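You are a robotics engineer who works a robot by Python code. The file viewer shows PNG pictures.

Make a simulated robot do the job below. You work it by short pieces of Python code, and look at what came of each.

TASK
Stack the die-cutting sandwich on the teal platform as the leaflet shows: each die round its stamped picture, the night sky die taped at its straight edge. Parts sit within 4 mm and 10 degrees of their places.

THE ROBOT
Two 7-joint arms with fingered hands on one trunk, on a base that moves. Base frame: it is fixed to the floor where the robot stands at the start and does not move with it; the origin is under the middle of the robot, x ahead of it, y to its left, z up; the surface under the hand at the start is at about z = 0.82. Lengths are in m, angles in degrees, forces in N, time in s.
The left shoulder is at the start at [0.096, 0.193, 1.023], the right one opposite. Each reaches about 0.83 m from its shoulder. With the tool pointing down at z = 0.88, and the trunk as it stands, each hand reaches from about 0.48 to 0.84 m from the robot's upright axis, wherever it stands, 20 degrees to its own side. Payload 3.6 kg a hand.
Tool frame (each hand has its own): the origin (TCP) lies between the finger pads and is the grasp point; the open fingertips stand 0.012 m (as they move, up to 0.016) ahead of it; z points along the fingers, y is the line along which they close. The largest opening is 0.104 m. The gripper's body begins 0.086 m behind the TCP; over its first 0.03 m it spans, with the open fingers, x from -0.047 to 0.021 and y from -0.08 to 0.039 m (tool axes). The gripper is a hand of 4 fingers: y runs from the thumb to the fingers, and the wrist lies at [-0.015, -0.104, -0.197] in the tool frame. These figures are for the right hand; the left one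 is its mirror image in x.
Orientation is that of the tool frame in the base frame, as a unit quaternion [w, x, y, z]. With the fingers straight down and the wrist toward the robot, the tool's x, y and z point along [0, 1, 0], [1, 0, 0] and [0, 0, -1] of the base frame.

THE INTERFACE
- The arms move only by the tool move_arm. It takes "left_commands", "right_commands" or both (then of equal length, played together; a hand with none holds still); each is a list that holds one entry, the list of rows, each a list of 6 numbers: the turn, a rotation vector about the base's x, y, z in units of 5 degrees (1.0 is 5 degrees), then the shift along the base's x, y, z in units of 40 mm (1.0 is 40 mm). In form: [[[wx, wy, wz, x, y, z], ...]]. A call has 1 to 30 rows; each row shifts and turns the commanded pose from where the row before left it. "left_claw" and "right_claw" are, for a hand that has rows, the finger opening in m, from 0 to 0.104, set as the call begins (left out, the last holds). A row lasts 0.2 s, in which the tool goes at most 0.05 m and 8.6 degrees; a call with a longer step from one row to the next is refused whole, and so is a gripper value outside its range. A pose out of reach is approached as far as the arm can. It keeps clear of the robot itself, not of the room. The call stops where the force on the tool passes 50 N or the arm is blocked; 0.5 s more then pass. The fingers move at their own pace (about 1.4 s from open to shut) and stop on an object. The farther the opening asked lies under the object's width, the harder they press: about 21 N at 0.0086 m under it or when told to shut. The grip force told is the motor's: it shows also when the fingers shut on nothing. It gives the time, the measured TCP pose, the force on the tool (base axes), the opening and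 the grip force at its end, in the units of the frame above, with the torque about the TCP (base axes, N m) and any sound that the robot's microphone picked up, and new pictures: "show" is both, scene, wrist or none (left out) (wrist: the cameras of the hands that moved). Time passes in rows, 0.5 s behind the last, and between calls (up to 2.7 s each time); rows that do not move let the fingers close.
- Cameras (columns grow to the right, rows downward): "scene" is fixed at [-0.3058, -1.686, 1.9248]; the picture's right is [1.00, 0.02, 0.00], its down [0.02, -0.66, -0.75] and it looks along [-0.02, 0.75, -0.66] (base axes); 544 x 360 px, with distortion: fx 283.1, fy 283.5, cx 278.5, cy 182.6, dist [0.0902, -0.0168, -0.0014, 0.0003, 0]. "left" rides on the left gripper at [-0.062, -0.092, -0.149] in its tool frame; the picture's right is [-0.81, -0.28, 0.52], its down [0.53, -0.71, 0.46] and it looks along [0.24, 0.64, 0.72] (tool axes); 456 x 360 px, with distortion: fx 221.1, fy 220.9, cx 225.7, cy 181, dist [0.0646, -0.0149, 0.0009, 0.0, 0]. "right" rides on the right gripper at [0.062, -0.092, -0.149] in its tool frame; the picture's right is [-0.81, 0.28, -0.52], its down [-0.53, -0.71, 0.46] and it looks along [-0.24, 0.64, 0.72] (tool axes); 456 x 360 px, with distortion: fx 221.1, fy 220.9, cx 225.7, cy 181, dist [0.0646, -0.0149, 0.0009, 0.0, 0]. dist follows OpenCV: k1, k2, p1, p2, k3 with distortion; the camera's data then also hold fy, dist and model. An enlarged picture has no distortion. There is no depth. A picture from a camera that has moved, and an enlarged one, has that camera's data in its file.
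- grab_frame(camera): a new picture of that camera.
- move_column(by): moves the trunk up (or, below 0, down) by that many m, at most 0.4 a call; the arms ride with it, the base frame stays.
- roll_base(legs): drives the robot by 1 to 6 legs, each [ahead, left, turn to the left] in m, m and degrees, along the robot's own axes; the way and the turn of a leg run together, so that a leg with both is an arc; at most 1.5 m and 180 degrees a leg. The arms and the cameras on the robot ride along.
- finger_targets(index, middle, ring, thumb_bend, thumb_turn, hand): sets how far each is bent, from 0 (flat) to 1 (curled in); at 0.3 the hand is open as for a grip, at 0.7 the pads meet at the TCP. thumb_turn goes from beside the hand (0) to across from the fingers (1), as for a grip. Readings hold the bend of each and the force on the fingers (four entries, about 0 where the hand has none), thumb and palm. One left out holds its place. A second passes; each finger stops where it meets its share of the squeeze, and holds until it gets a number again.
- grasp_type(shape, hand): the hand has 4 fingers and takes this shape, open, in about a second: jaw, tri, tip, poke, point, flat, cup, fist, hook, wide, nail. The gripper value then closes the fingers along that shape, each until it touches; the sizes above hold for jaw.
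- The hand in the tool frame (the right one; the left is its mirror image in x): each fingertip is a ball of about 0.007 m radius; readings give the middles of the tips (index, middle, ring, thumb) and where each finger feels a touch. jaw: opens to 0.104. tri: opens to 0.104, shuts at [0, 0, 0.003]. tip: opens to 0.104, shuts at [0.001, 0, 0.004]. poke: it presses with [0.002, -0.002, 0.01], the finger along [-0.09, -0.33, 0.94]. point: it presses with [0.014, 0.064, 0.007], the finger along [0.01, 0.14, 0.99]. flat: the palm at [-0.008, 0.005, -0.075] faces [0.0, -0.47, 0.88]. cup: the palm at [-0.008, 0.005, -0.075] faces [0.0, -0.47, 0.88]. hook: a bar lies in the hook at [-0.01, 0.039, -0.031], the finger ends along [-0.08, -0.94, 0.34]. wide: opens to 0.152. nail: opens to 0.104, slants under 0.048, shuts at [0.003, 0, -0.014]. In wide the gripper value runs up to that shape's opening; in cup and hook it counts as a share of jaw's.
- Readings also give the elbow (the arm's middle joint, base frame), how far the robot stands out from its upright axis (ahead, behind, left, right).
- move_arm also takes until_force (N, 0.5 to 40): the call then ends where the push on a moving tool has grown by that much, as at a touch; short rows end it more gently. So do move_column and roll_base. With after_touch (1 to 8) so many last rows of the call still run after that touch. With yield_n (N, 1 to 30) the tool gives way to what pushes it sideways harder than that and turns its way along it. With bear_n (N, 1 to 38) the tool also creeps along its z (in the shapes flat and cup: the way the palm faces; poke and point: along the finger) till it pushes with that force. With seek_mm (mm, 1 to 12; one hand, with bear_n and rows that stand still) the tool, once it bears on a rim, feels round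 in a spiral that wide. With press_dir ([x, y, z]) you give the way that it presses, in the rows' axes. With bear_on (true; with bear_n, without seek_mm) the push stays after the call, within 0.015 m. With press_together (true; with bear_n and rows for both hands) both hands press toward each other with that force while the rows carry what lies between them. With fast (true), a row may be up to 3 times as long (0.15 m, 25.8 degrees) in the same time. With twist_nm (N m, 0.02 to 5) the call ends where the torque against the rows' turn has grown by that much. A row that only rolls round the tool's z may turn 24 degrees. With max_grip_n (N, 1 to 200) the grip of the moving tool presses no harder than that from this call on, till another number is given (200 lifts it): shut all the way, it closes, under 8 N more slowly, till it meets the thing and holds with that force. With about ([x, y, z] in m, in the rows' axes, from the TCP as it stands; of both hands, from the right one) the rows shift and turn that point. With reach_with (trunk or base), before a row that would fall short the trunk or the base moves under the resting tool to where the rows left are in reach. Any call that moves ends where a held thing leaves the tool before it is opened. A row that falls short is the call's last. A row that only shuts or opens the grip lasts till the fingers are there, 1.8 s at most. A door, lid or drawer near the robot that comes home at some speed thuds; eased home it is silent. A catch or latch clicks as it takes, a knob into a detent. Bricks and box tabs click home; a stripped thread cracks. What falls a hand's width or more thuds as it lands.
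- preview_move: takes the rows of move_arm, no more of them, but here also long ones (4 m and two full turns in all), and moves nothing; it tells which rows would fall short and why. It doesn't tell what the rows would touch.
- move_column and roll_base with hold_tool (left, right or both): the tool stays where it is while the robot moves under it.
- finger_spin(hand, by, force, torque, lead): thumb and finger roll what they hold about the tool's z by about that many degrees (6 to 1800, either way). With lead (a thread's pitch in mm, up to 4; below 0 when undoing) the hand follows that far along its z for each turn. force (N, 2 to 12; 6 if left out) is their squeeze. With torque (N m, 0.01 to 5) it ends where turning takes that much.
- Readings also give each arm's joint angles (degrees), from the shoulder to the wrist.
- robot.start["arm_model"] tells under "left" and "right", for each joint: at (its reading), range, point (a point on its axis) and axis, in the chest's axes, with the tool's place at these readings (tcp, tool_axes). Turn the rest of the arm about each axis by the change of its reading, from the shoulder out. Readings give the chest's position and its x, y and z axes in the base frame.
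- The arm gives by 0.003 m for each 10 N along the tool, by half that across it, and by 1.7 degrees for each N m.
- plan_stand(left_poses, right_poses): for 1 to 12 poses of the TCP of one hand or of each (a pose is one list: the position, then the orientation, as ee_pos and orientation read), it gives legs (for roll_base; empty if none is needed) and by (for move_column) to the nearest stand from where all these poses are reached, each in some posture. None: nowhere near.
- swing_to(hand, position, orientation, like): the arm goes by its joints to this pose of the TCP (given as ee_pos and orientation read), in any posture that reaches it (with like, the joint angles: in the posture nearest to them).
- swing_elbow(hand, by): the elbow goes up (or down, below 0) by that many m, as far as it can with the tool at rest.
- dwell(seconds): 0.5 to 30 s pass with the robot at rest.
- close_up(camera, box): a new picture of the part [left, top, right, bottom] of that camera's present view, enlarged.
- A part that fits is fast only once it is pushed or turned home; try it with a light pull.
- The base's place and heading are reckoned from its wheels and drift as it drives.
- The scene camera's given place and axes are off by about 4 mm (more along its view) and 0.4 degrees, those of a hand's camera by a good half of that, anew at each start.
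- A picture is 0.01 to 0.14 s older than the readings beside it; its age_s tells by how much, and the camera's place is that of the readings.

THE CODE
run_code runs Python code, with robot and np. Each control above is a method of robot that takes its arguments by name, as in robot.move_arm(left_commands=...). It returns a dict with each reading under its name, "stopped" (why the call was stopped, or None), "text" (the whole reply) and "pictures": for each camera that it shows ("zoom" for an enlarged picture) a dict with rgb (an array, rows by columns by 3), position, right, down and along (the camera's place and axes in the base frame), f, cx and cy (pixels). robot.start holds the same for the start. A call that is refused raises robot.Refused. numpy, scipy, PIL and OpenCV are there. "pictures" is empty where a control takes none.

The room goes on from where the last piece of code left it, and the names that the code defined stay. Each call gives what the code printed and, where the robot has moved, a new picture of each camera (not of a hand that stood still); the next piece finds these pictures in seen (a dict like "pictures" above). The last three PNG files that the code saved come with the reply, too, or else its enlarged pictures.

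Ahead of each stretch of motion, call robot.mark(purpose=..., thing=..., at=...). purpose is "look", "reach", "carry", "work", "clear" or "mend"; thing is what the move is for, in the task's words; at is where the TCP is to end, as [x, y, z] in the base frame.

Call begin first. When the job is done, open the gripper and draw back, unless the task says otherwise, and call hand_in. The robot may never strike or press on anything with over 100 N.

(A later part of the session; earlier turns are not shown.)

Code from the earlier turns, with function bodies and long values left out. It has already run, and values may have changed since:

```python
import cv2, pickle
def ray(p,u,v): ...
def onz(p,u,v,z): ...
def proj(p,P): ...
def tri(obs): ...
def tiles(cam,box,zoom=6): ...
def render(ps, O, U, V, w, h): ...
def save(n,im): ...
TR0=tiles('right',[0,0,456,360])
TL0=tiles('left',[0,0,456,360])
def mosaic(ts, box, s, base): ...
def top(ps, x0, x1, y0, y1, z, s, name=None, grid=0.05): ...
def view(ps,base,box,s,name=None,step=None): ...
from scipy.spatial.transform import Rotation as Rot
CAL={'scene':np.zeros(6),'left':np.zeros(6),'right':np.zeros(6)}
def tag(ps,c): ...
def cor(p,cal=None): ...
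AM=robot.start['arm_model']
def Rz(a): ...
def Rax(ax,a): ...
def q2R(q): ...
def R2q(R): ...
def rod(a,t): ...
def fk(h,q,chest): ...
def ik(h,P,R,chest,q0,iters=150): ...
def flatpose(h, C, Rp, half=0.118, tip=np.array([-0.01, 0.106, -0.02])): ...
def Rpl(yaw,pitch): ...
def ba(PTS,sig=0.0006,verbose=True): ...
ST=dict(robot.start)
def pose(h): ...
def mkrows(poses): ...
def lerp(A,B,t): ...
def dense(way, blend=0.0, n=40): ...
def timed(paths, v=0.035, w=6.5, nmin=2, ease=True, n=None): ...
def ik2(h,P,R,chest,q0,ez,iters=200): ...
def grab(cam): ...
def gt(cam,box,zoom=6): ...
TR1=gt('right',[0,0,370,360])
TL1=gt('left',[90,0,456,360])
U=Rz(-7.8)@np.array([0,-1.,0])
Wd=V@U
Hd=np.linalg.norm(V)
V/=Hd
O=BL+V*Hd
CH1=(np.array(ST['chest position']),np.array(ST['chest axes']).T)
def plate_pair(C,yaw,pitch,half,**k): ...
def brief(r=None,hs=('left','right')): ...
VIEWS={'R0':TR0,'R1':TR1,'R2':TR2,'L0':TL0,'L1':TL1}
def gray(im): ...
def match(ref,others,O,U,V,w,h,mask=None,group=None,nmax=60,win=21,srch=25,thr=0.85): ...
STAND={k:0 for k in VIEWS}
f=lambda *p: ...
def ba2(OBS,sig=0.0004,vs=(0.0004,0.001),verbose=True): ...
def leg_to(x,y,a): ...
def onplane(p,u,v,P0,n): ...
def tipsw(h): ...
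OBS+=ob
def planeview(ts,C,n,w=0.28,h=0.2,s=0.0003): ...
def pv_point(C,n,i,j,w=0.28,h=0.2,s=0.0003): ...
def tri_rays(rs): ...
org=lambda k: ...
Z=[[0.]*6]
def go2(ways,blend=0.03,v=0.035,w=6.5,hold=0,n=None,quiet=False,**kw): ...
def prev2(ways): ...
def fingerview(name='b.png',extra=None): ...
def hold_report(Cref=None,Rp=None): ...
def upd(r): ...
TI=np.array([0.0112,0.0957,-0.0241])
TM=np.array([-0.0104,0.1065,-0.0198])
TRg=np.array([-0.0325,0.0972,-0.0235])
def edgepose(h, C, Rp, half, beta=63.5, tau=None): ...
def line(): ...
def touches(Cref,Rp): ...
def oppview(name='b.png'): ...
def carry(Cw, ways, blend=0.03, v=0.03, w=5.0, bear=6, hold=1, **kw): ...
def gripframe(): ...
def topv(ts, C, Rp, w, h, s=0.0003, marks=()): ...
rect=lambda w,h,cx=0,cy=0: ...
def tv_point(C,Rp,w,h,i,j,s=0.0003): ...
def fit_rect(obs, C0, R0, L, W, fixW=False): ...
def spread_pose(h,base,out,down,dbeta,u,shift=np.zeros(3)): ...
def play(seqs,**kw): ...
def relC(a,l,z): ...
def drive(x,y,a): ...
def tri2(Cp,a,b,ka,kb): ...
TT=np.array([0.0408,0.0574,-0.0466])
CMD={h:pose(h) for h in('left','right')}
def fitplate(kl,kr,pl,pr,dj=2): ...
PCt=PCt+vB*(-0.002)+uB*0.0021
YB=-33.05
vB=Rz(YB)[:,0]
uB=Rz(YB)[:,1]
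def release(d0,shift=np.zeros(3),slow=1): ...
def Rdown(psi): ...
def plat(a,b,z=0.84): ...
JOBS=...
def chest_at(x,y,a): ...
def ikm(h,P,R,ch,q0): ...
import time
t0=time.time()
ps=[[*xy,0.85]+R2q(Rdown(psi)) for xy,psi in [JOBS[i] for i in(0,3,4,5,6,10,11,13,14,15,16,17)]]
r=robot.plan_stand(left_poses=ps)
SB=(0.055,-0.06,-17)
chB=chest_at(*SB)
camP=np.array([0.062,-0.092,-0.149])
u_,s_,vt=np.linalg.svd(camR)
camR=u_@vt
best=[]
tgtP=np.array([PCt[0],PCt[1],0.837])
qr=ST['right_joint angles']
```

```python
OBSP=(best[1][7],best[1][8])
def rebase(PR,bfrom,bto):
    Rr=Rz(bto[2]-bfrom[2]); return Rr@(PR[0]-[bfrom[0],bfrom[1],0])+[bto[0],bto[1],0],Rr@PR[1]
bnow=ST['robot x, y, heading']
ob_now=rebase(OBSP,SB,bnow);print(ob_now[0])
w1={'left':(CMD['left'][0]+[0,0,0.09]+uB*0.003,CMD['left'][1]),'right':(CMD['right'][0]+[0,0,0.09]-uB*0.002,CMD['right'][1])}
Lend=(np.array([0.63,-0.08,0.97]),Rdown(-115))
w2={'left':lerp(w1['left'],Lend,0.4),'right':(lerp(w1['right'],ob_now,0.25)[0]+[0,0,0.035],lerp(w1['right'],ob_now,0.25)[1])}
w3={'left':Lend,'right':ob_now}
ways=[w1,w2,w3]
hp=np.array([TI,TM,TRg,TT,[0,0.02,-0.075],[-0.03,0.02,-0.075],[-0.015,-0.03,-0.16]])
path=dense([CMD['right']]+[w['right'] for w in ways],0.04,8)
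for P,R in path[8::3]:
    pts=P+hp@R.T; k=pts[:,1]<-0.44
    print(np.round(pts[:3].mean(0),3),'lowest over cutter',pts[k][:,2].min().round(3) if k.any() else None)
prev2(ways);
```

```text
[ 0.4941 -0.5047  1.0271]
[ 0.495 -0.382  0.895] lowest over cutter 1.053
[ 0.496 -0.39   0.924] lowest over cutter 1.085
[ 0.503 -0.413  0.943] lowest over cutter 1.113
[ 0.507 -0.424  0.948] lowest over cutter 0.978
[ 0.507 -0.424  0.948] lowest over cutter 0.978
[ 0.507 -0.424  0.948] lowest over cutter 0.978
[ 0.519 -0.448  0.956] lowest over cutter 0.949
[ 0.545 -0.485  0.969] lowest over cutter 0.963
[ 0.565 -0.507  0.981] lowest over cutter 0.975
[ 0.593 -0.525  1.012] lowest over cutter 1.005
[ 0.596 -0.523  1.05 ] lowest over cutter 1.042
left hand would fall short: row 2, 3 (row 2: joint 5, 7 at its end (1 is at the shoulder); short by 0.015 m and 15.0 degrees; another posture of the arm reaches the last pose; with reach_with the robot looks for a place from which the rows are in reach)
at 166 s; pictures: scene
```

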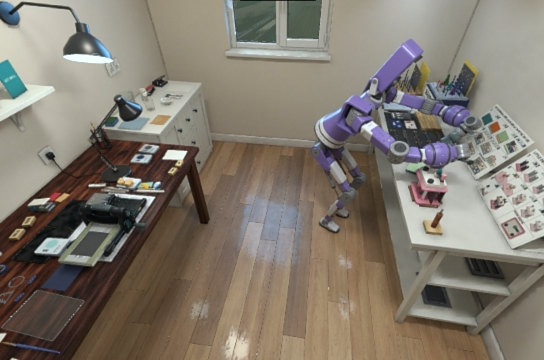

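```python
Rm=lerp(w1['right'],ob_now,0.45)[1]
w2={'left':(np.array([0.62,-0.12,0.97]),Rdown(-10)),'right':(np.array([0.51,-0.40,1.06])-Rm@TM,Rm)}
Lend=(np.array([0.62,-0.06,0.97]),Rdown(-70))
w3={'left':Lend,'right':ob_now}
ways=[w1,w2,w3]
path=dense([CMD['right']]+[w['right'] for w in ways],0.04,8)
for P,R in path[8::2]:
    pts=P+hp@R.T; k=pts[:,1]<-0.44
    print(np.round(pts[:3].mean(0),3),'lowest over cutter',pts[k][:,2].min().round(3) if k.any() else None)
prev2(ways);print(len(timed([dense([CMD[h]]+[w[h] for w in ways],0.04) for h in CMD],0.04,7.5)[0]))
```

```text
[ 0.495 -0.382  0.895] lowest over cutter 1.053
[ 0.494 -0.383  0.916] lowest over cutter 1.075
[ 0.493 -0.386  0.935] lowest over cutter 1.098
[ 0.493 -0.391  0.951] lowest over cutter 1.12
[ 0.493 -0.394  0.959] lowest over cutter 1.132
[ 0.494 -0.399  0.975] lowest over cutter 1.154
[ 0.497 -0.402  0.994] lowest over cutter 1.177
[ 0.5   -0.403  1.014] lowest over cutter None
[ 0.502 -0.403  1.025] lowest over cutter None
[ 0.507 -0.404  1.044] lowest over cutter None
[ 0.516 -0.411  1.056] lowest over cutter None
[ 0.527 -0.423  1.061] lowest over cutter None
[ 0.534 -0.431  1.062] lowest over cutter 1.238
[ 0.561 -0.464  1.06 ] lowest over cutter 1.053
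[ 0.58  -0.49   1.061] lowest over cutter 1.053
[ 0.589 -0.51   1.062] lowest over cutter 1.054
every row is in reach
31
at 166 s; pictures: scene
```

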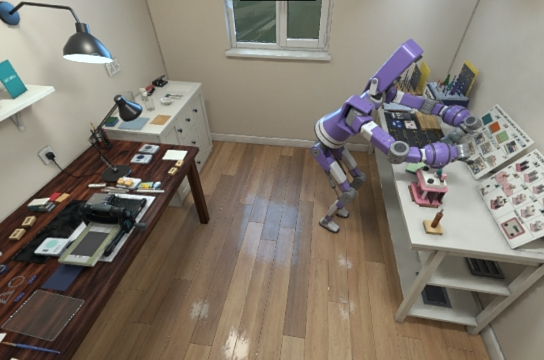

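```python
robot.mark(purpose='clear',thing='green plate',at=Lend[0].tolist())
r=go2(ways,blend=0.04,v=0.04,w=7.5,n=30)
robot.mark(purpose='reach',thing='grey card',at=[0.603,0.31,0.84])
r=drive(0.058,-0.062,-17)
r=upd(robot.grasp_type(shape='wide',hand='left'));brief();print(ST['left_fingertips'],ST['left_bend'])
```

```text
left rows 30 err mm [-1.  -1.6 -1.1] deg [-0.02  0.11  0.15]
right rows 30 err mm [-1.2 -1.1 -0.3] deg [0.42 0.04 0.04]
stopped None [0.061, -0.0573, -17.2] 174.1
left pos [0.5209, 0.0136, 0.9687] F [0.2, 0.0, 0.0] open 0.1271 grip 0.0 ff [0.1, 0.0, 0.0, 0.1, 0.1, 0.0] 
   q [131.5, 82.0, -90.1, 135.1, 86.9, -60.5, 18.6] elbow [0.351, 0.3715, 1.1326]
right pos [0.5154, -0.4487, 1.0249] F [0.6, -0.8, -0.2] open 0.0001 grip 0.1 ff [0.0, 0.0, 0.0, 0.0, 0.1, 0.0] 
   q [104.8, 65.4, -55.6, 94.1, 108.6, -65.1, -4.8] elbow [0.1329, -0.5742, 1.0902]
clock 175.0 base [0.0607, -0.0574, -17.2] chest [0.1184, -0.0792, 1.131]
[[-0.0064, 0.0836, -0.0141], [0.0117, 0.0853, -0.0127], [0.028, 0.0838, -0.0166], [-0.0099, -0.076, -0.0079]] [0.14, 0.15, 0.12, 0.0, 0.84]
at 175 s; pictures: scene, right, left
```

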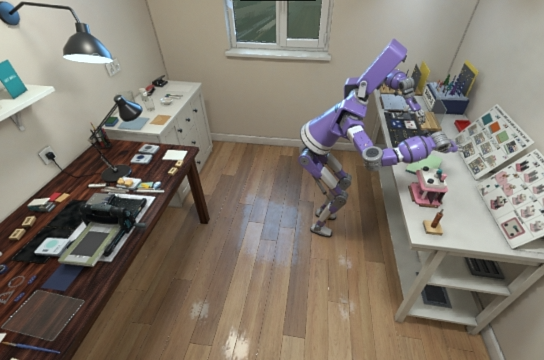

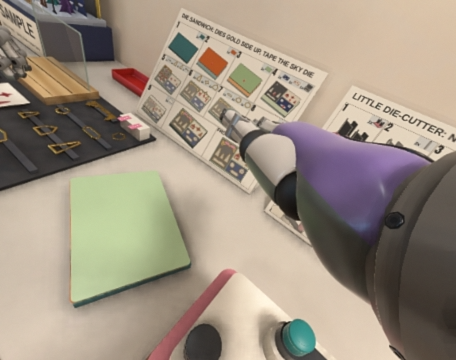

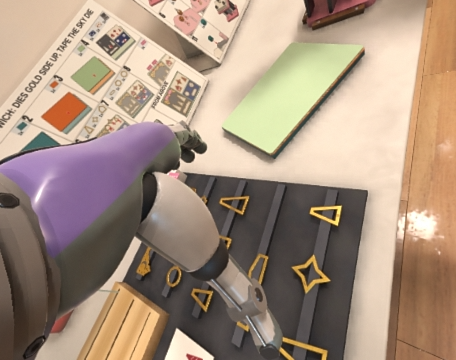

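```python
VIEWS['L13']=gt('left',[0,0,420,360],5);VIEWS['R13']=gt('right',[0,0,340,320],6);STAND['L13']=STAND['R13']=2
for k in list(STAND):
    if k not in('L13','R13') and STAND[k]>=2: STAND[k]=0
s=0.0004
ob=match('R2',['R13','L13','R4'],O,U*s,-V*s,int(Wd/s),int(Hd/s),nmax=100,win=16,srch=40,thr=0.8); ob=[o for o in ob if 'R13' in o[0] or 'L13' in o[0]];print(len(ob));OBS+=ob
s=0.0003;x1,y1=0.81,0.4;w,h=int(0.55/s),int(0.38/s)
im=render(cor(TR1),[x1,y1,0.8365],[0,-s,0],[-s,0,0],w,h).astype(int)
gold2=((im[...,0]>110)&(im[...,2]<0.55*im[...,0])&(im[...,1]>0.6*im[...,0])).astype(np.uint8)
gold2[:,:int((y1-0.105)/s)]*=0; gold2[:int((x1-0.70)/s),int((y1+0.05)/s):]=0
ob=match('R1',['L13','R13','L1'],np.array([x1,y1,0.8365]),np.array([0,-s,0]),np.array([-s,0,0]),w,h,mask=cv2.dilate(gold2,np.ones((5,5),np.uint8)),group='die',nmax=70,win=14,srch=40,thr=0.85);ob=[o for o in ob if 'L13' in o[0] or 'R13' in o[0]];print(len(ob));OBS+=ob
P=ba2(OBS,vs=(0.0007,0.002))
a=[topv(VIEWS[k],PCt+[0,0,0.0045],Rz(YB),0.27,0.2,marks=[rect(0.225,0.155)]) for k in('L13','R13')]
save('a.png',np.hstack(a))
```

```text
38
68
left [ 0.0014 -0.001   0.0034 -0.0044 -0.0041  0.0021] [0.0006 0.0006 0.0008 0.0011 0.0011 0.0013]
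right [ 0.0018  0.0016 -0.002   0.0009 -0.0027 -0.0006] [0.0005 0.0004 0.0009 0.0009 0.001  0.0012]
L0 91 med err 0.00017 [ 0.0001 -0.0001  0.0005 -0.0004 -0.0007  0.0003]
L1 250 med err 0.00014 [ 0.0001  0.0004 -0.0006  0.0001  0.0014 -0.0004]
L13 81 med err 0.00009 [ 0.0002  0.0001  0.0006  0.0001 -0.0008  0.    ]
L3 75 med err 0.00013 [-0.0004 -0.0003  0.0002 -0.0002 -0.0014 -0.    ]
L4 28 med err 0.00009 [ 0.0001 -0.0002 -0.0003 -0.0006  0.0003  0.0006]
R0 110 med err 0.00024 [-0.0003 -0.0001  0.0005 -0.0006 -0.0004  0.0002]
R1 216 med err 0.00011 [ 0.0007 -0.0001  0.0004  0.0001  0.0002 -0.0005]
R13 73 med err 0.00008 [-0.0003  0.0001  0.     -0.0006 -0.0003 -0.0006]
R2 201 med err 0.00012 [ 0.0001  0.0006 -0.0002  0.0012  0.0009  0.0006]
R3 91 med err 0.00006 [-0.0007  0.0002 -0.0013 -0.0004 -0.0011 -0.0001]
R4 66 med err 0.00009 [ 0.0007 -0.0005  0.0005  0.0005  0.      0.0002]
die 149 0.8366227196457229 0.0012443606183615828
card 23 0.8359877899379606 0.00020436335146849704
stands [[ 0.      0.      0.    ]
 [-0.004   0.0026 -0.0028]
 [ 0.0013 -0.0003 -0.0099]]
at 175 s; pictures: a.png
```

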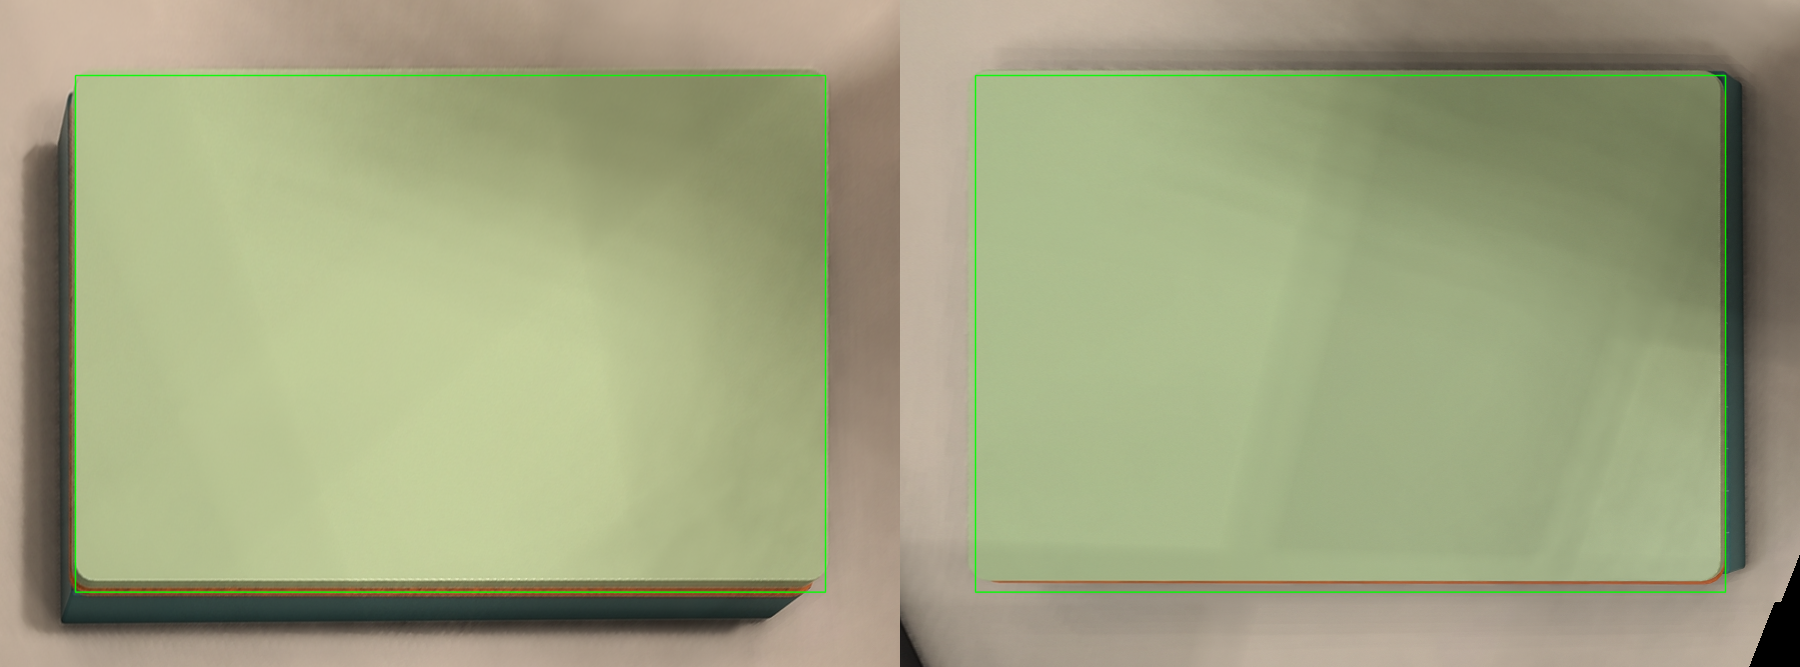

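```python
GC=PCt+vB*0.0026+uB*0.0003;GC[2]=0.8372
def corner(k,a,b,z=0.8372,w=0.04): 
    C=GC-uB*a+vB*b;C[2]=z; im=topv(VIEWS[k],C,Rz(YB),w,w,0.00007); 
    return np.clip(255*(im/255.)**0.7,0,255).astype(np.uint8)
save('a.png',np.vstack([np.hstack([corner('R13',0.105,0.07),corner('R13',0.105,-0.07),corner('R13',-0.105,-0.07)]),np.hstack([corner('L13',-0.105,0.07),corner('L13',-0.105,-0.07),corner('L13',0.105,-0.07)])]))
for k in('R13','L13'): print((org(k)-GC)@Rz(YB))
```

```text
[-0.0294 -0.2562  0.3326]
[-0.3048  0.1964  0.2796]
at 175 s; pictures: a.png
```

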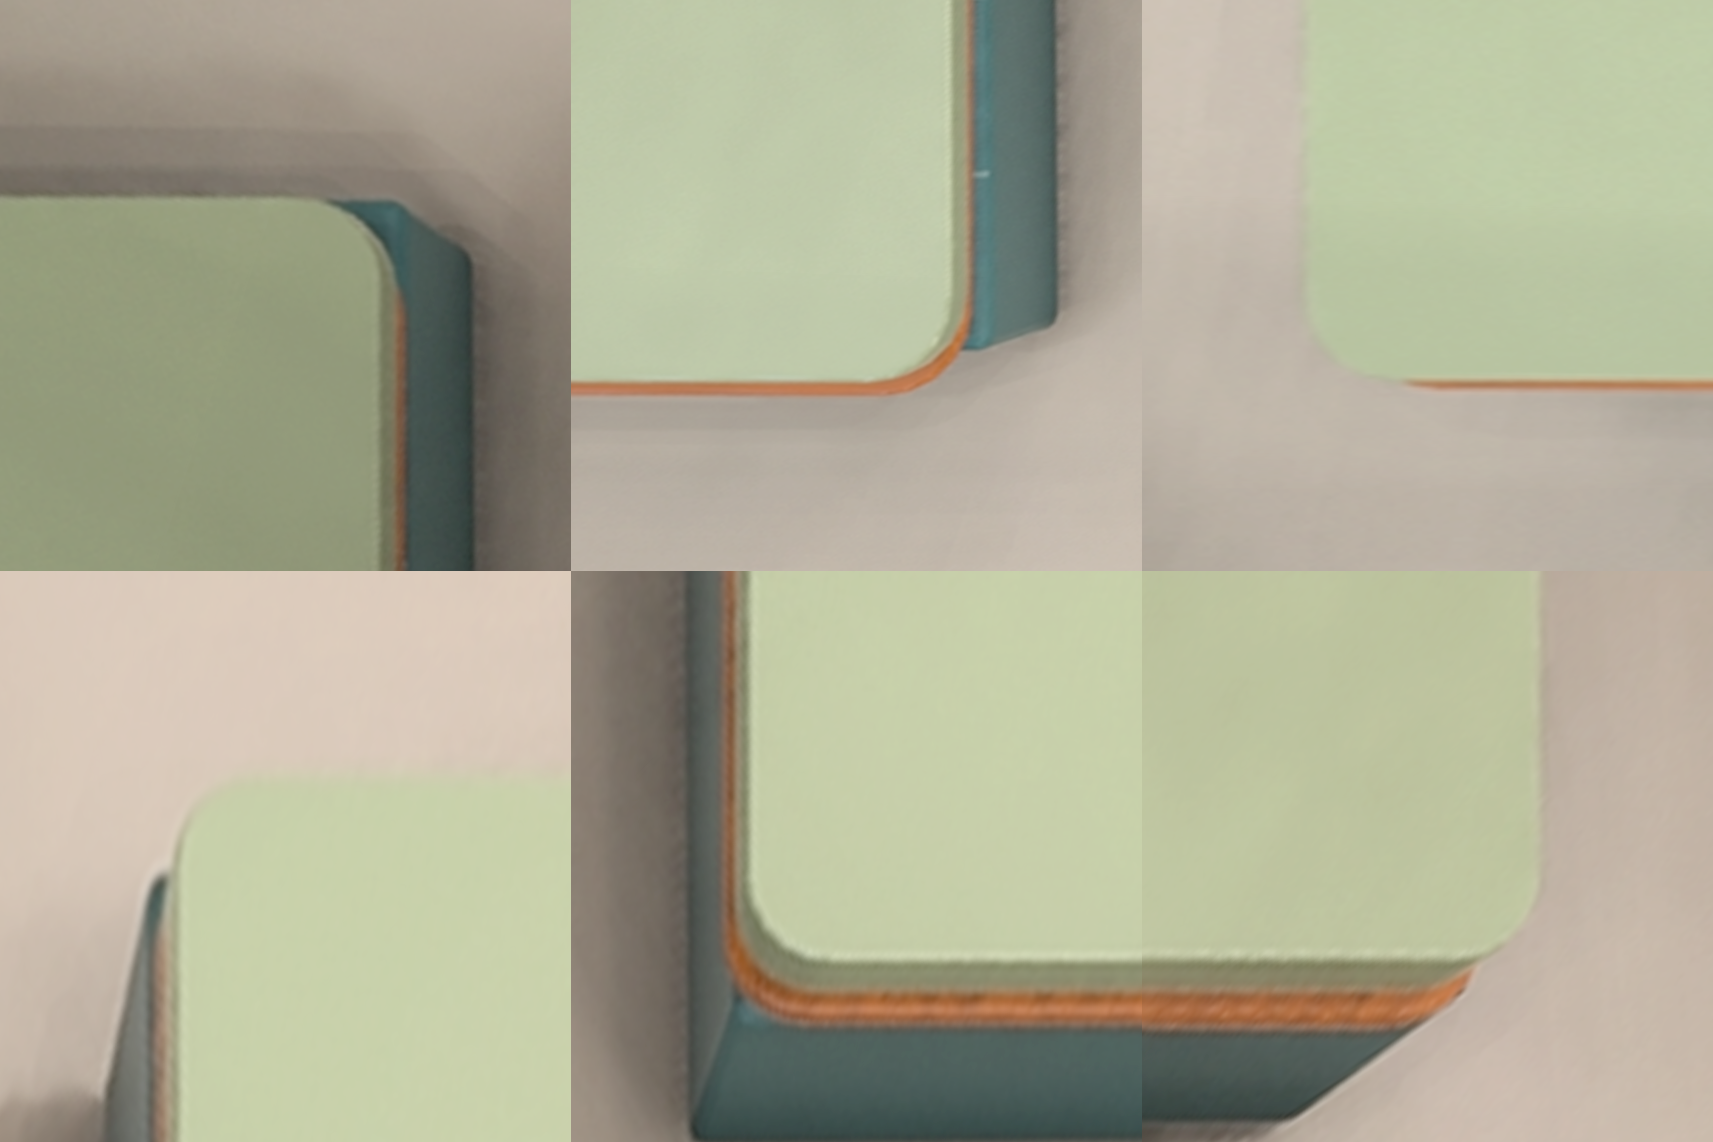

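```python
PC=GC.copy();YP=-32.6;vB=Rz(YP)[:,0];uB=Rz(YP)[:,1]
def plat(a,b,z=0.8372): return np.array([PC[0],PC[1],z])-uB*a/1000+vB*b/1000
def s2c(P): return Rz(np.degrees(0.0099))@(np.asarray(P,float)-[0.0013,-0.0003,0])
def corv(ts,dv):
    c={k:v.copy() for k,v in CAL.items()}; c[ts[0]['cam']]=c[ts[0]['cam']]+dv; return cor(ts,c)
TL1c=corv(TL1,np.array([0.0001,0.0004,-0.0006,0.0001,0.0014,-0.0004]));TL0c=corv(TL0,np.array([0.0001,-0.0001,0.0005,-0.0004,-0.0007,0.0003]));TR0c=corv(TR0,np.array([-0.0003,-0.0001,0.0005,-0.0006,-0.0004,0.0002]))
def topraw(ts,C,Rp,w,h,s):
    O_=np.asarray(C)+Rp[:,0]*h/2+Rp[:,1]*w/2
    return render(ts,O_,-Rp[:,1]*s,-Rp[:,0]*s,int(round(w/s)),int(round(h/s))).copy()
def goldmask(im):
    im=im.astype(float); r,g,b=im[...,0],im[...,1],im[...,2]
    return ((r-b)>0.42*r)&(r>70)&(g>0.5*r)&(g<0.95*r)
APX={'tall1':(0.492,0.093),'star':(0.487,0.017),'small2':(0.476,-0.055),'cloud':(0.553,0.051),'small1':(0.628,0.076),'house':(0.619,0.007),'tall2':(0.612,-0.061),'circle':(0.689,0.062),'banner':(0.679,-0.047),'hex':(0.719,-0.081),'sky':(0.762,0.025)}
DIE={};ims=[]
for n,xy in APX.items():
    src=TR0c if n=='small2' else TL0c; z=0.8366 if n!='hex' else 0.8296
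    C=np.array([*xy,z]);w=0.11 if n in('cloud','sky') else 0.07;hh=0.064;s=0.00015
    im=topraw(src,C,Rz(-7.8),w,hh,s);m=goldmask(im).astype(np.uint8)
    m=cv2.morphologyEx(m,cv2.MORPH_CLOSE,np.ones((3,3),np.uint8))
    cs,hi=cv2.findContours(m,cv2.RETR_EXTERNAL,cv2.CHAIN_APPROX_NONE);c=max(cs,key=cv2.contourArea)
    keep=np.zeros_like(m);cv2.drawContours(keep,[c],-1,1,-1);m*=keep
    jj,ii=np.nonzero(m);com=np.array([ii.mean()*s-w/2,hh/2-jj.mean()*s])
    ap=cv2.approxPolyDP(c,3.5,True)[:,0];poly=np.c_[ap[:,0]*s-w/2,hh/2-ap[:,1]*s]-com
    pts=np.c_[ii*s-w/2,hh/2-jj*s]-com
    Cw=C+Rz(-7.8)@[com[1],-com[0],0]
    DIE[n]=dict(C=s2c(Cw),poly=poly,pts=pts[::7],yaw=-7.23)
    print(n,np.round(DIE[n]['C'],4),np.round(poly*1000,1).tolist() if len(poly)<13 else (len(poly),np.round(poly.min(0)*1000,1),np.round(poly.max(0)*1000,1)))
    cv2.polylines(im,[ap],True,(0,255,0),1);cv2.circle(im,(int(ii.mean()),int(jj.mean())),3,(255,0,0),-1)
    ims.append(cv2.resize(np.pad(im,((0,0),(0,733-im.shape[1]),(0,0))),None,fx=0.6,fy=0.6,interpolation=cv2.INTER_AREA))
ims.append(ims[0]*0)
save('a.png',np.vstack([np.hstack(ims[i:i+4]) for i in(0,4,8)]))
CM=np.array([0.595,0.245,0.836]);im=topraw(TL1c,CM,Rz(-7.8),0.28,0.2,0.0002);save('b.png',im)
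```

```text
tall1 [0.4896 0.1001 0.8366] [[-4.2, 29.3], [-15.6, -22.0], [15.2, -22.2], [4.5, 29.1]]
star [0.4864 0.0241 0.8366] [[0.2, 21.3], [-7.6, 7.7], [-21.4, -0.3], [-7.8, -7.6], [-0.3, -21.4], [7.5, -7.8], [21.3, 0.2], [8.0, 7.4]]
small2 [ 0.4728 -0.0482  0.8366] [[-3.9, 19.2], [-12.6, -13.7], [-12.2, -14.3], [12.7, -14.1], [4.3, 18.9]]
cloud [0.5521 0.0563 0.8366] [[-42.4, 5.9], [-42.2, -8.9], [43.1, -8.9], [42.7, 4.7], [19.4, 11.3], [-8.6, 7.6], [-28.0, 11.5]]
small1 [0.6244 0.0833 0.8366] [[-4.0, 19.4], [-12.7, -13.9], [12.7, -13.9], [4.1, 19.2]]
house [0.6162 0.0138 0.8366] [[-0.2, 23.0], [-15.6, 7.4], [-15.6, -15.7], [15.6, -15.8], [15.7, 7.3]]
tall2 [ 0.6087 -0.0559  0.8366] [[-4.2, 29.5], [-15.6, -21.8], [15.2, -22.1], [4.5, 29.3]]
circle [0.6882 0.0695 0.8366] [[-0.6, 14.8], [-7.3, 13.0], [-12.7, 7.7], [-14.8, -0.8], [-13.0, -7.3], [-8.2, -12.4], [0.2, -14.9], [7.4, -13.0], [12.8, -7.7], [14.9, 0.1], [12.8, 7.6], [7.7, 12.7]]
banner [ 0.6789 -0.0395  0.8366] [[-29.0, -0.2], [-19.3, -9.8], [19.0, -9.8], [28.7, -0.8], [29.0, 0.4], [19.7, 9.7], [-19.6, 9.9]]
hex [ 0.7214 -0.0735  0.8296] [[0.3, 16.2], [-13.7, 8.5], [-14.1, -8.1], [-0.5, -16.2], [13.9, -8.1], [14.1, 8.1]]
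sky [0.7624 0.0345 0.8366] (30, array([-48. , -23.6]), array([50. , 10.3]))
at 175 s; pictures: a.png, b.png
```

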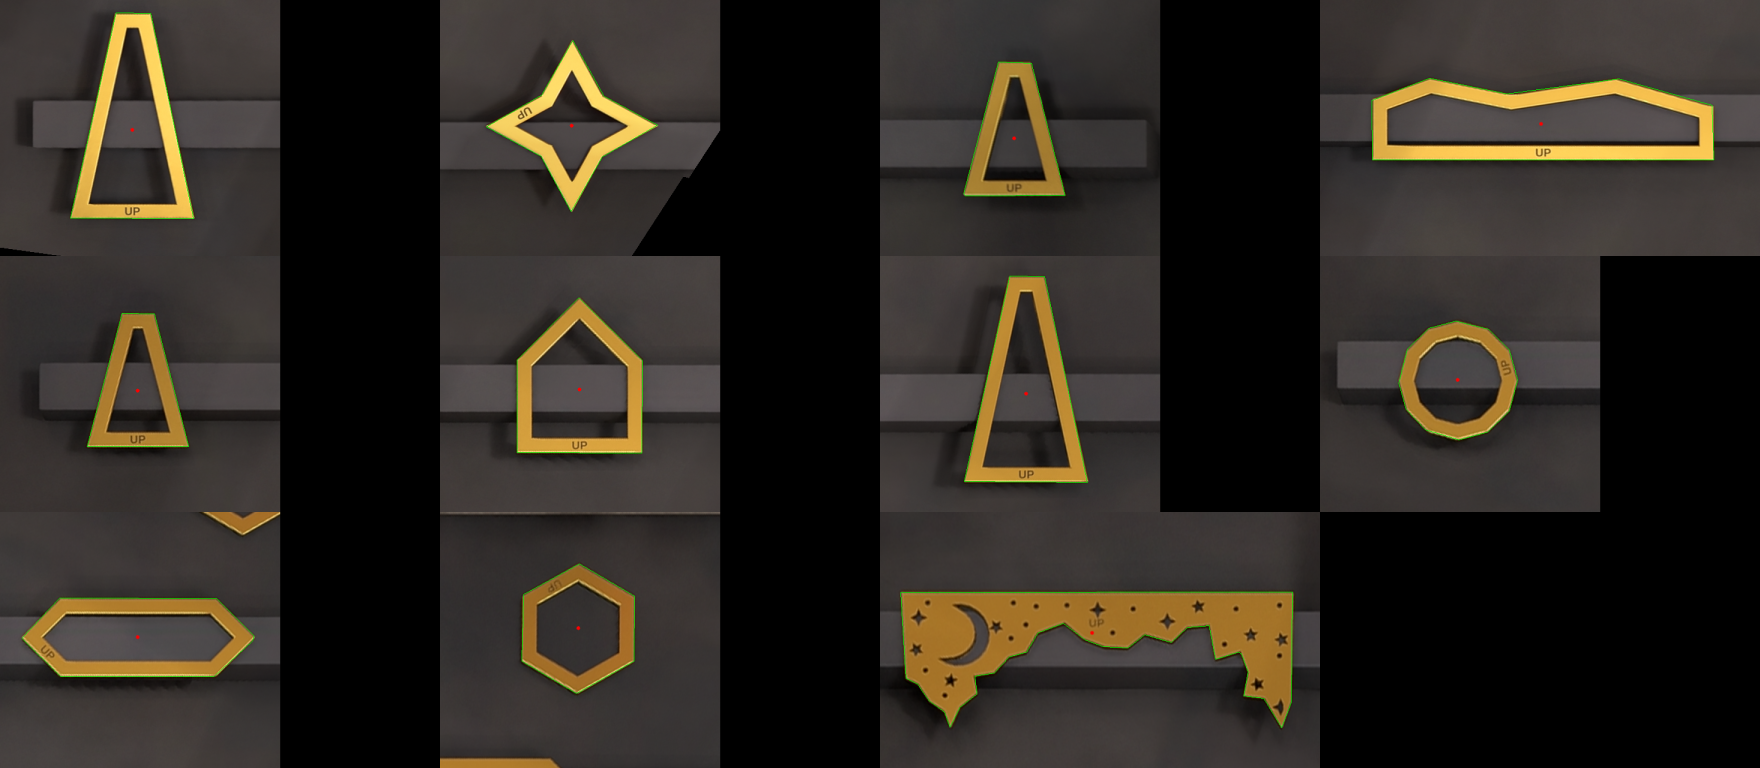

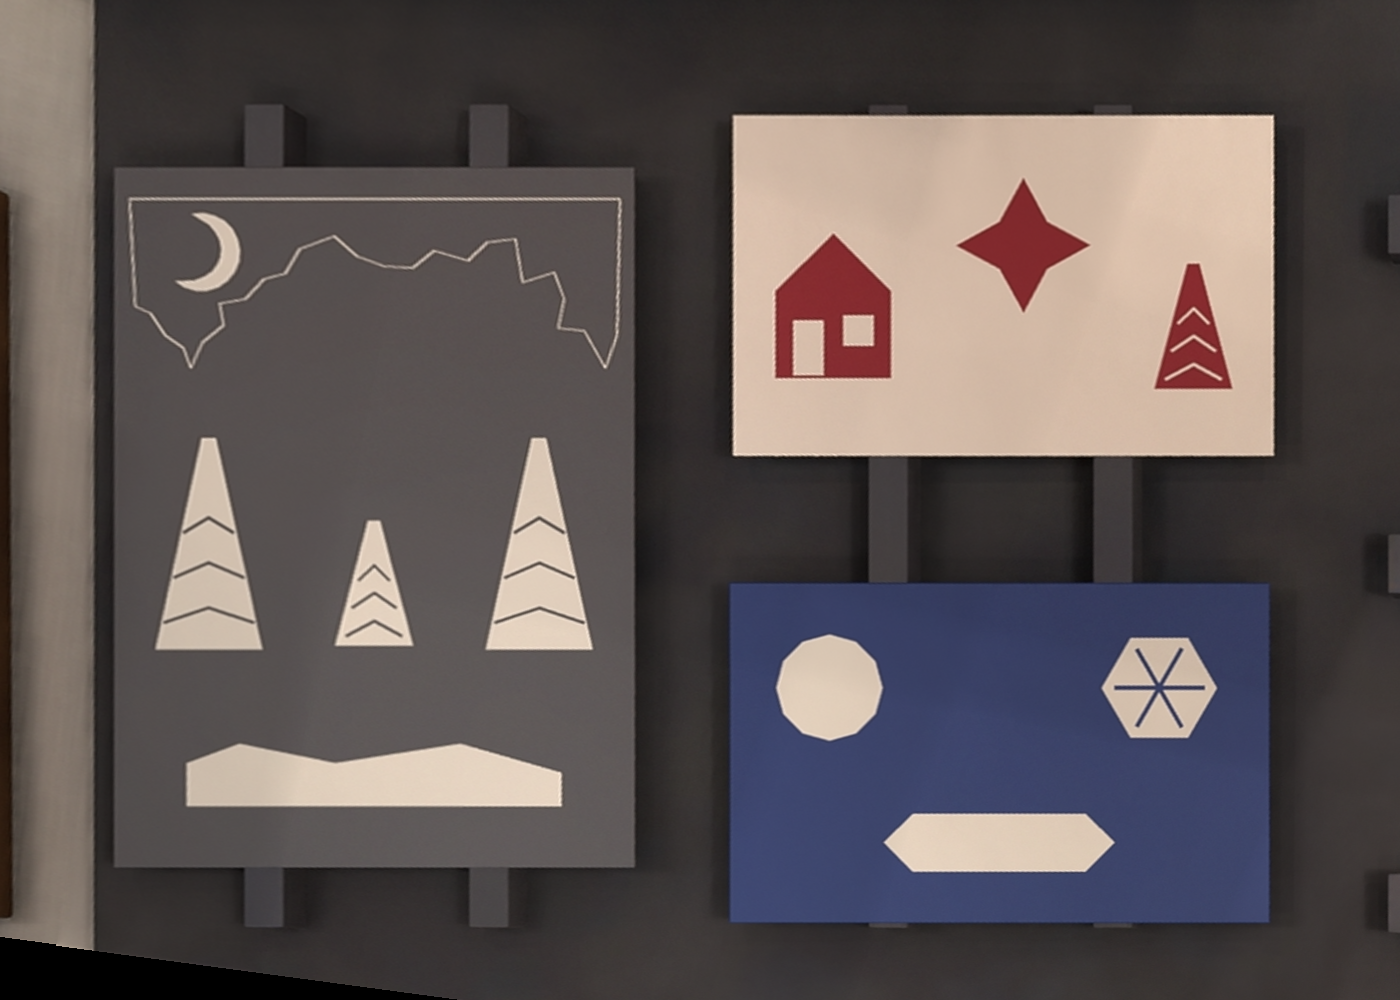

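```python
def cpos(i,j): return s2c(CM+Rz(-7.8)@[(500-j)*0.0002,(700-i)*0.0002,0])
CARD={'grey':dict(C=cpos(374.3,517.2),w=0.104,h=0.14,at=(-56,0)),'white':dict(C=cpos(1003.5,285.5),w=0.108,h=0.068,at=(54,36)),'blue':dict(C=cpos(999.7,753.2),w=0.108,h=0.068,at=(54,-36))}
PIC={'tall1':('grey',-33,-9.0),'tall2':('grey',33,-9.0),'small1':('grey',0,-15.85),'cloud':('grey',-0.3,-53.0),'sky':('grey',-1.0,53.3),'house':('white',-34,-6.85),'star':('white',4,8.1),'small2':('white',38,-10.8),'circle':('blue',-34,13.1),'hex':('blue',32,13),'banner':('blue',0,-17.9)}
YT=-7.23
for n,c in CARD.items(): print(n,c['C'])
def goL(ways,**kw): return go2([{'left':w} for w in ways],**kw)
def prevL(ways): return prev2([{'left':w} for w in ways])
Cg=CARD['grey']['C']
ways=[(np.array([0.57,0.22,0.93]),Rdown(-88)),(np.array([Cg[0],Cg[1],0.862]),Rdown(YT-90))]
prevL(ways+[(np.array([Cg[0],Cg[1],0.835]),Rdown(YT-90))])
robot.mark(purpose='reach',thing='grey card',at=[Cg[0],Cg[1],0.838])
r=goL(ways,blend=0.05,hold=1,left_claw=0.113);brief(hs=['left']);print(ST['left_fingertips'],ST['left_bend'])
```

```text
grey [0.596  0.3162 0.836 ]
white [0.6262 0.1855 0.836 ]
blue [0.5335 0.1981 0.836 ]
every row is in reach
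left rows 12 err mm [-1.3  0.2  0.3] deg [0.   0.   0.01]
left pos [0.5947, 0.3164, 0.8623] F [0.8, 0.8, -0.4] open 0.1122 grip 0.1 ff [0.1, 0.0, 0.0, 0.1, 0.0, 0.0] 
   q [113.3, 84.3, -93.1, 64.4, 130.5, -87.6, -104.2] elbow [0.3406, 0.3753, 1.109]
clock 178.1 base [0.0607, -0.0574, -17.2] chest [0.1184, -0.0792, 1.131]
[[-0.006, 0.062, 0.0004], [0.0107, 0.0632, 0.0019], [0.028, 0.0641, -0.0031], [0.0001, -0.0641, -0.0008]] [0.28, 0.28, 0.27, 0.38, 0.97]
at 178 s; pictures: scene, left
```

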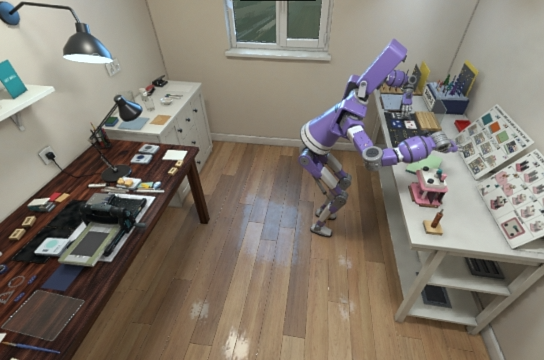

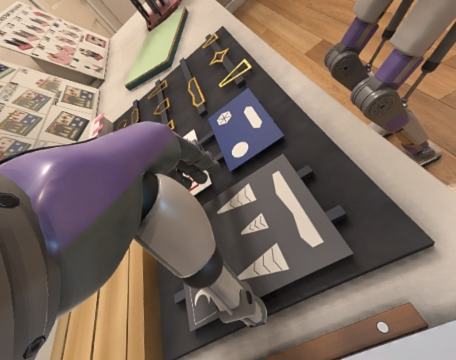

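```python
def boxof(cam,pts,m=8,base=None):
    base=base or cor(grab(cam)); uv,d=proj(base,np.array(pts)); 
    return [max(0,uv[:,0].min()-m),max(0,uv[:,1].min()-m),min(456,uv[:,0].max()+m),min(360,uv[:,1].max()+m)]
def shot(cam,C,Rp,w,h,zoom=5):
    pts=[np.asarray(C)+Rp[:,0]*a*h/2+Rp[:,1]*b*w/2 for a in(-1,0,1) for b in(-1,0,1)]
    return gt(cam,boxof(cam,pts,4),zoom)
def drawtips(im,h,C,Rp,w,hh,s):
    for t in tipsw(h):
        q=(t-C)@Rp; cv2.circle(im,(int((w/2-q[1])/s),int((hh/2-q[0])/s)),int(0.007/s),(255,0,255),1,cv2.LINE_AA)
T=shot('left',Cg,Rz(YT),0.16,0.18)
im=topv(T,Cg,Rz(YT),0.16,0.18,0.0002,marks=[rect(0.104,0.14)]);drawtips(im,'left',Cg,Rz(YT),0.16,0.18,0.0002);save('a.png',im)
```

```text
at 178 s; pictures: a.png
```

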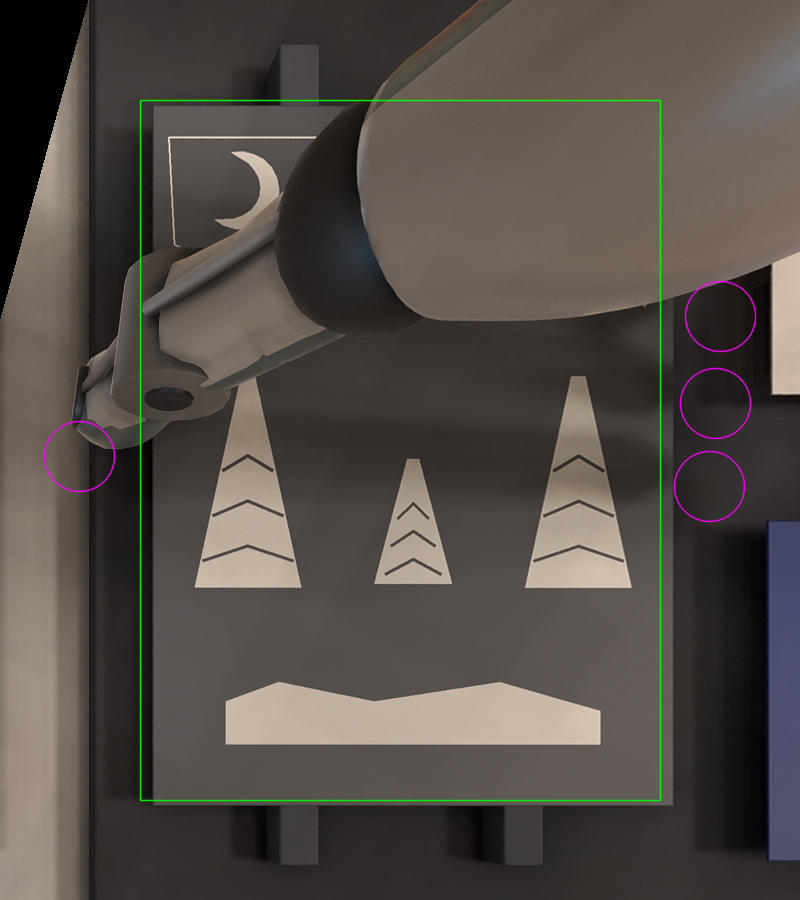

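```python
ex=Rz(YT)[:,0];ey=Rz(YT)[:,1]
dmap=-ey*0.0026-ex*0.001
for c in CARD.values(): c['C']=c['C']+dmap
Cg=CARD['grey']['C']
def level_R(psi,tips):
    n=np.cross(tips[1]-tips[0],tips[2]-tips[0]);n/=np.linalg.norm(n);n*=np.sign(n[2])
    y=np.array([0,1.,0]);y-=n*(y@n);y/=np.linalg.norm(y);B=np.stack([np.cross(y,n),y,n],1)
    return Rdown(psi)@B.T
TW=np.array([[-0.0059,0.0582,0.0028],[0.011,0.0585,0.0042],[0,-0.0596,0.0018]])
GW=np.array([0.001,-0.0006,0.0026])   # grip point in the tool frame
Rg=level_R(YT-90,TW)
Pg=Cg-Rg@GW
def lineL():
    print('%.1f'%ST['clock'],'pos',ST['left_ee_pos'],'F',ST['left_contact_force'],'open',ST['left_opening'],'grip',ST['left_finger_force'],'ff',ST['left_finger forces'],'\n tips',ST['left_fingertips'],'\n touch',ST.get('left_touch'),'\n tips z',np.round(tipsw('left')[:,2],4))
P1=np.array([Pg[0],Pg[1],0.842])
r=goL([(P1+[0,0,0.008],Rg),(P1,Rg)],blend=0.004,v=0.012)
rows=[[0,0,0,0,0,-0.001/0.04]]*10+[[0,0,0,0,0,0.0005/0.04]]
r=upd(robot.move_arm(left_commands=[rows],until_force=1.5,after_touch=1));print(r['stopped']);lineL();print([l for l in r['text'].split('\n') if 'touch' in l or 'stop' in l])
```

```text
left rows 4 err mm [-0.4  0.1  2.3] deg [-0.02 -0.03 -0.03]
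None
182.2 pos [0.5934, 0.3127, 0.836] F [0.5, 0.1, 1.2] open 0.1122 grip 0.1 ff [0.0, 0.0, 0.1, 0.0, 0.1, 0.0] 
 tips [[-0.006, 0.062, 0.0004], [0.0107, 0.0642, 0.0022], [0.028, 0.0641, -0.0031], [0.0001, -0.0641, -0.0008]] 
 touch None 
 tips z [0.8359 0.8355 0.8422 0.836 ]
['a touch in row 9; it went on from row 11']
at 182 s; pictures: scene, left
```

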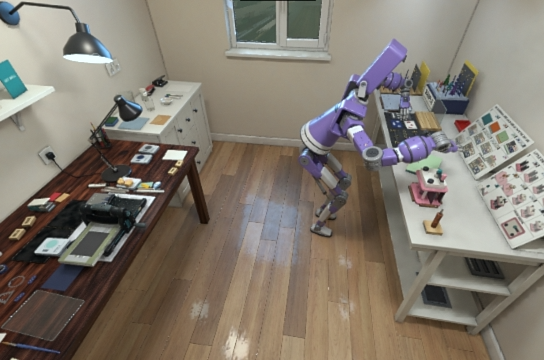

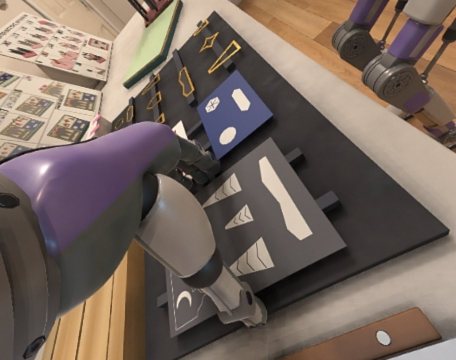

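```python
CMD['left']=(pose('left')[0],Rg)
r=goL([(CMD['left'][0]+[0,0,0.002],Rg)],n=1,quiet=True)
r=upd(robot.move_arm(left_commands=[Z*4],left_claw=0.097,max_grip_n=5));lineL()
T=shot('left',Cg,Rz(YT),0.16,0.18)
im=topv(T,Cg,Rz(YT),0.16,0.18,0.0002,marks=[rect(0.104,0.14)]);drawtips(im,'left',Cg,Rz(YT),0.16,0.18,0.0002);save('a.png',im)
```

```text
184.3 pos [0.5913, 0.3143, 0.8392] F [-0.4, 0.4, 2.5] open 0.1002 grip 4.9 ff [2.9, 1.1, 0.6, 0.0, 5.3, 0.0] 
 tips [[-0.0065, 0.0576, 0.0027], [0.0116, 0.0582, 0.0041], [0.0276, 0.0536, -0.0002], [-0.0003, -0.0583, 0.0023]] 
 touch [[-0.0062, 0.052, 0.0021], [0.0116, 0.0515, 0.0044], [0.0275, 0.0515, 0.0047], [0.0001, -0.052, 0.0017]] 
 tips z [0.8366 0.8367 0.8423 0.8363]
at 184 s; pictures: scene, left, a.png
```

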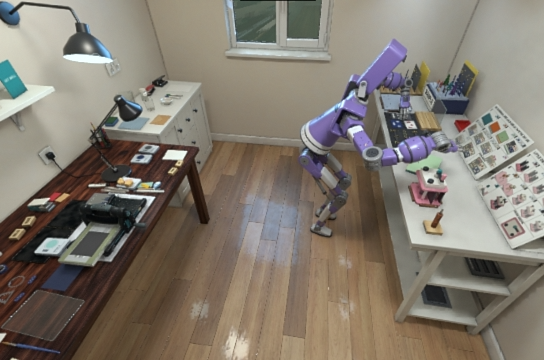

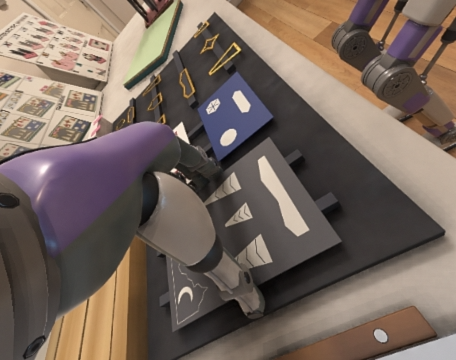

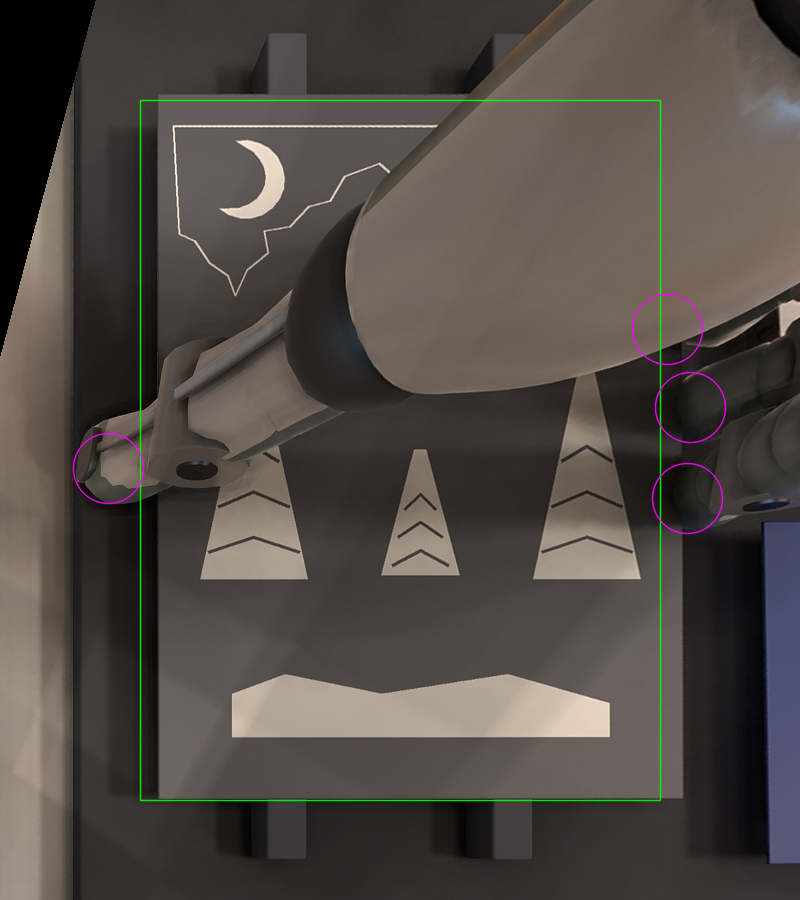

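```python
robot.mark(purpose='carry',thing='grey card',at=(CMD['left'][0]+[0,0,0.025]).tolist())
r=goL([(CMD['left'][0]+[0,0,0.025],Rg)],v=0.008);lineL()
Ch=pose('left')[0]+pose('left')[1]@GW
T=shot('left',Ch,Rz(YT),0.16,0.18)
im=topv(T,Ch,Rz(YT),0.16,0.18,0.0002,marks=[rect(0.104,0.14)]);drawtips(im,'left',Ch,Rz(YT),0.16,0.18,0.0002);save('a.png',im)
```

```text
left rows 5 err mm [-1.9  0.1 -8.6] deg [-0.12  0.09 -0.04]
STOPPED stopped in row 5 (left hand): the held thing left the tool; the commanded pose is now the measured one
185.7 pos [0.5915, 0.3128, 0.8544] F [0.1, 0.1, 0.3] open 0.0968 grip 0.0 ff [0.1, 0.1, 0.1, 0.1, 0.1, 0.1] 
 tips [[-0.0064, 0.0529, 0.0041], [0.0112, 0.0558, 0.0041], [0.0272, 0.0559, 0.0015], [-0.0003, -0.0562, 0.0022]] 
 touch None 
 tips z [0.8506 0.8521 0.8559 0.8513]
at 186 s; pictures: scene, left, a.png
```

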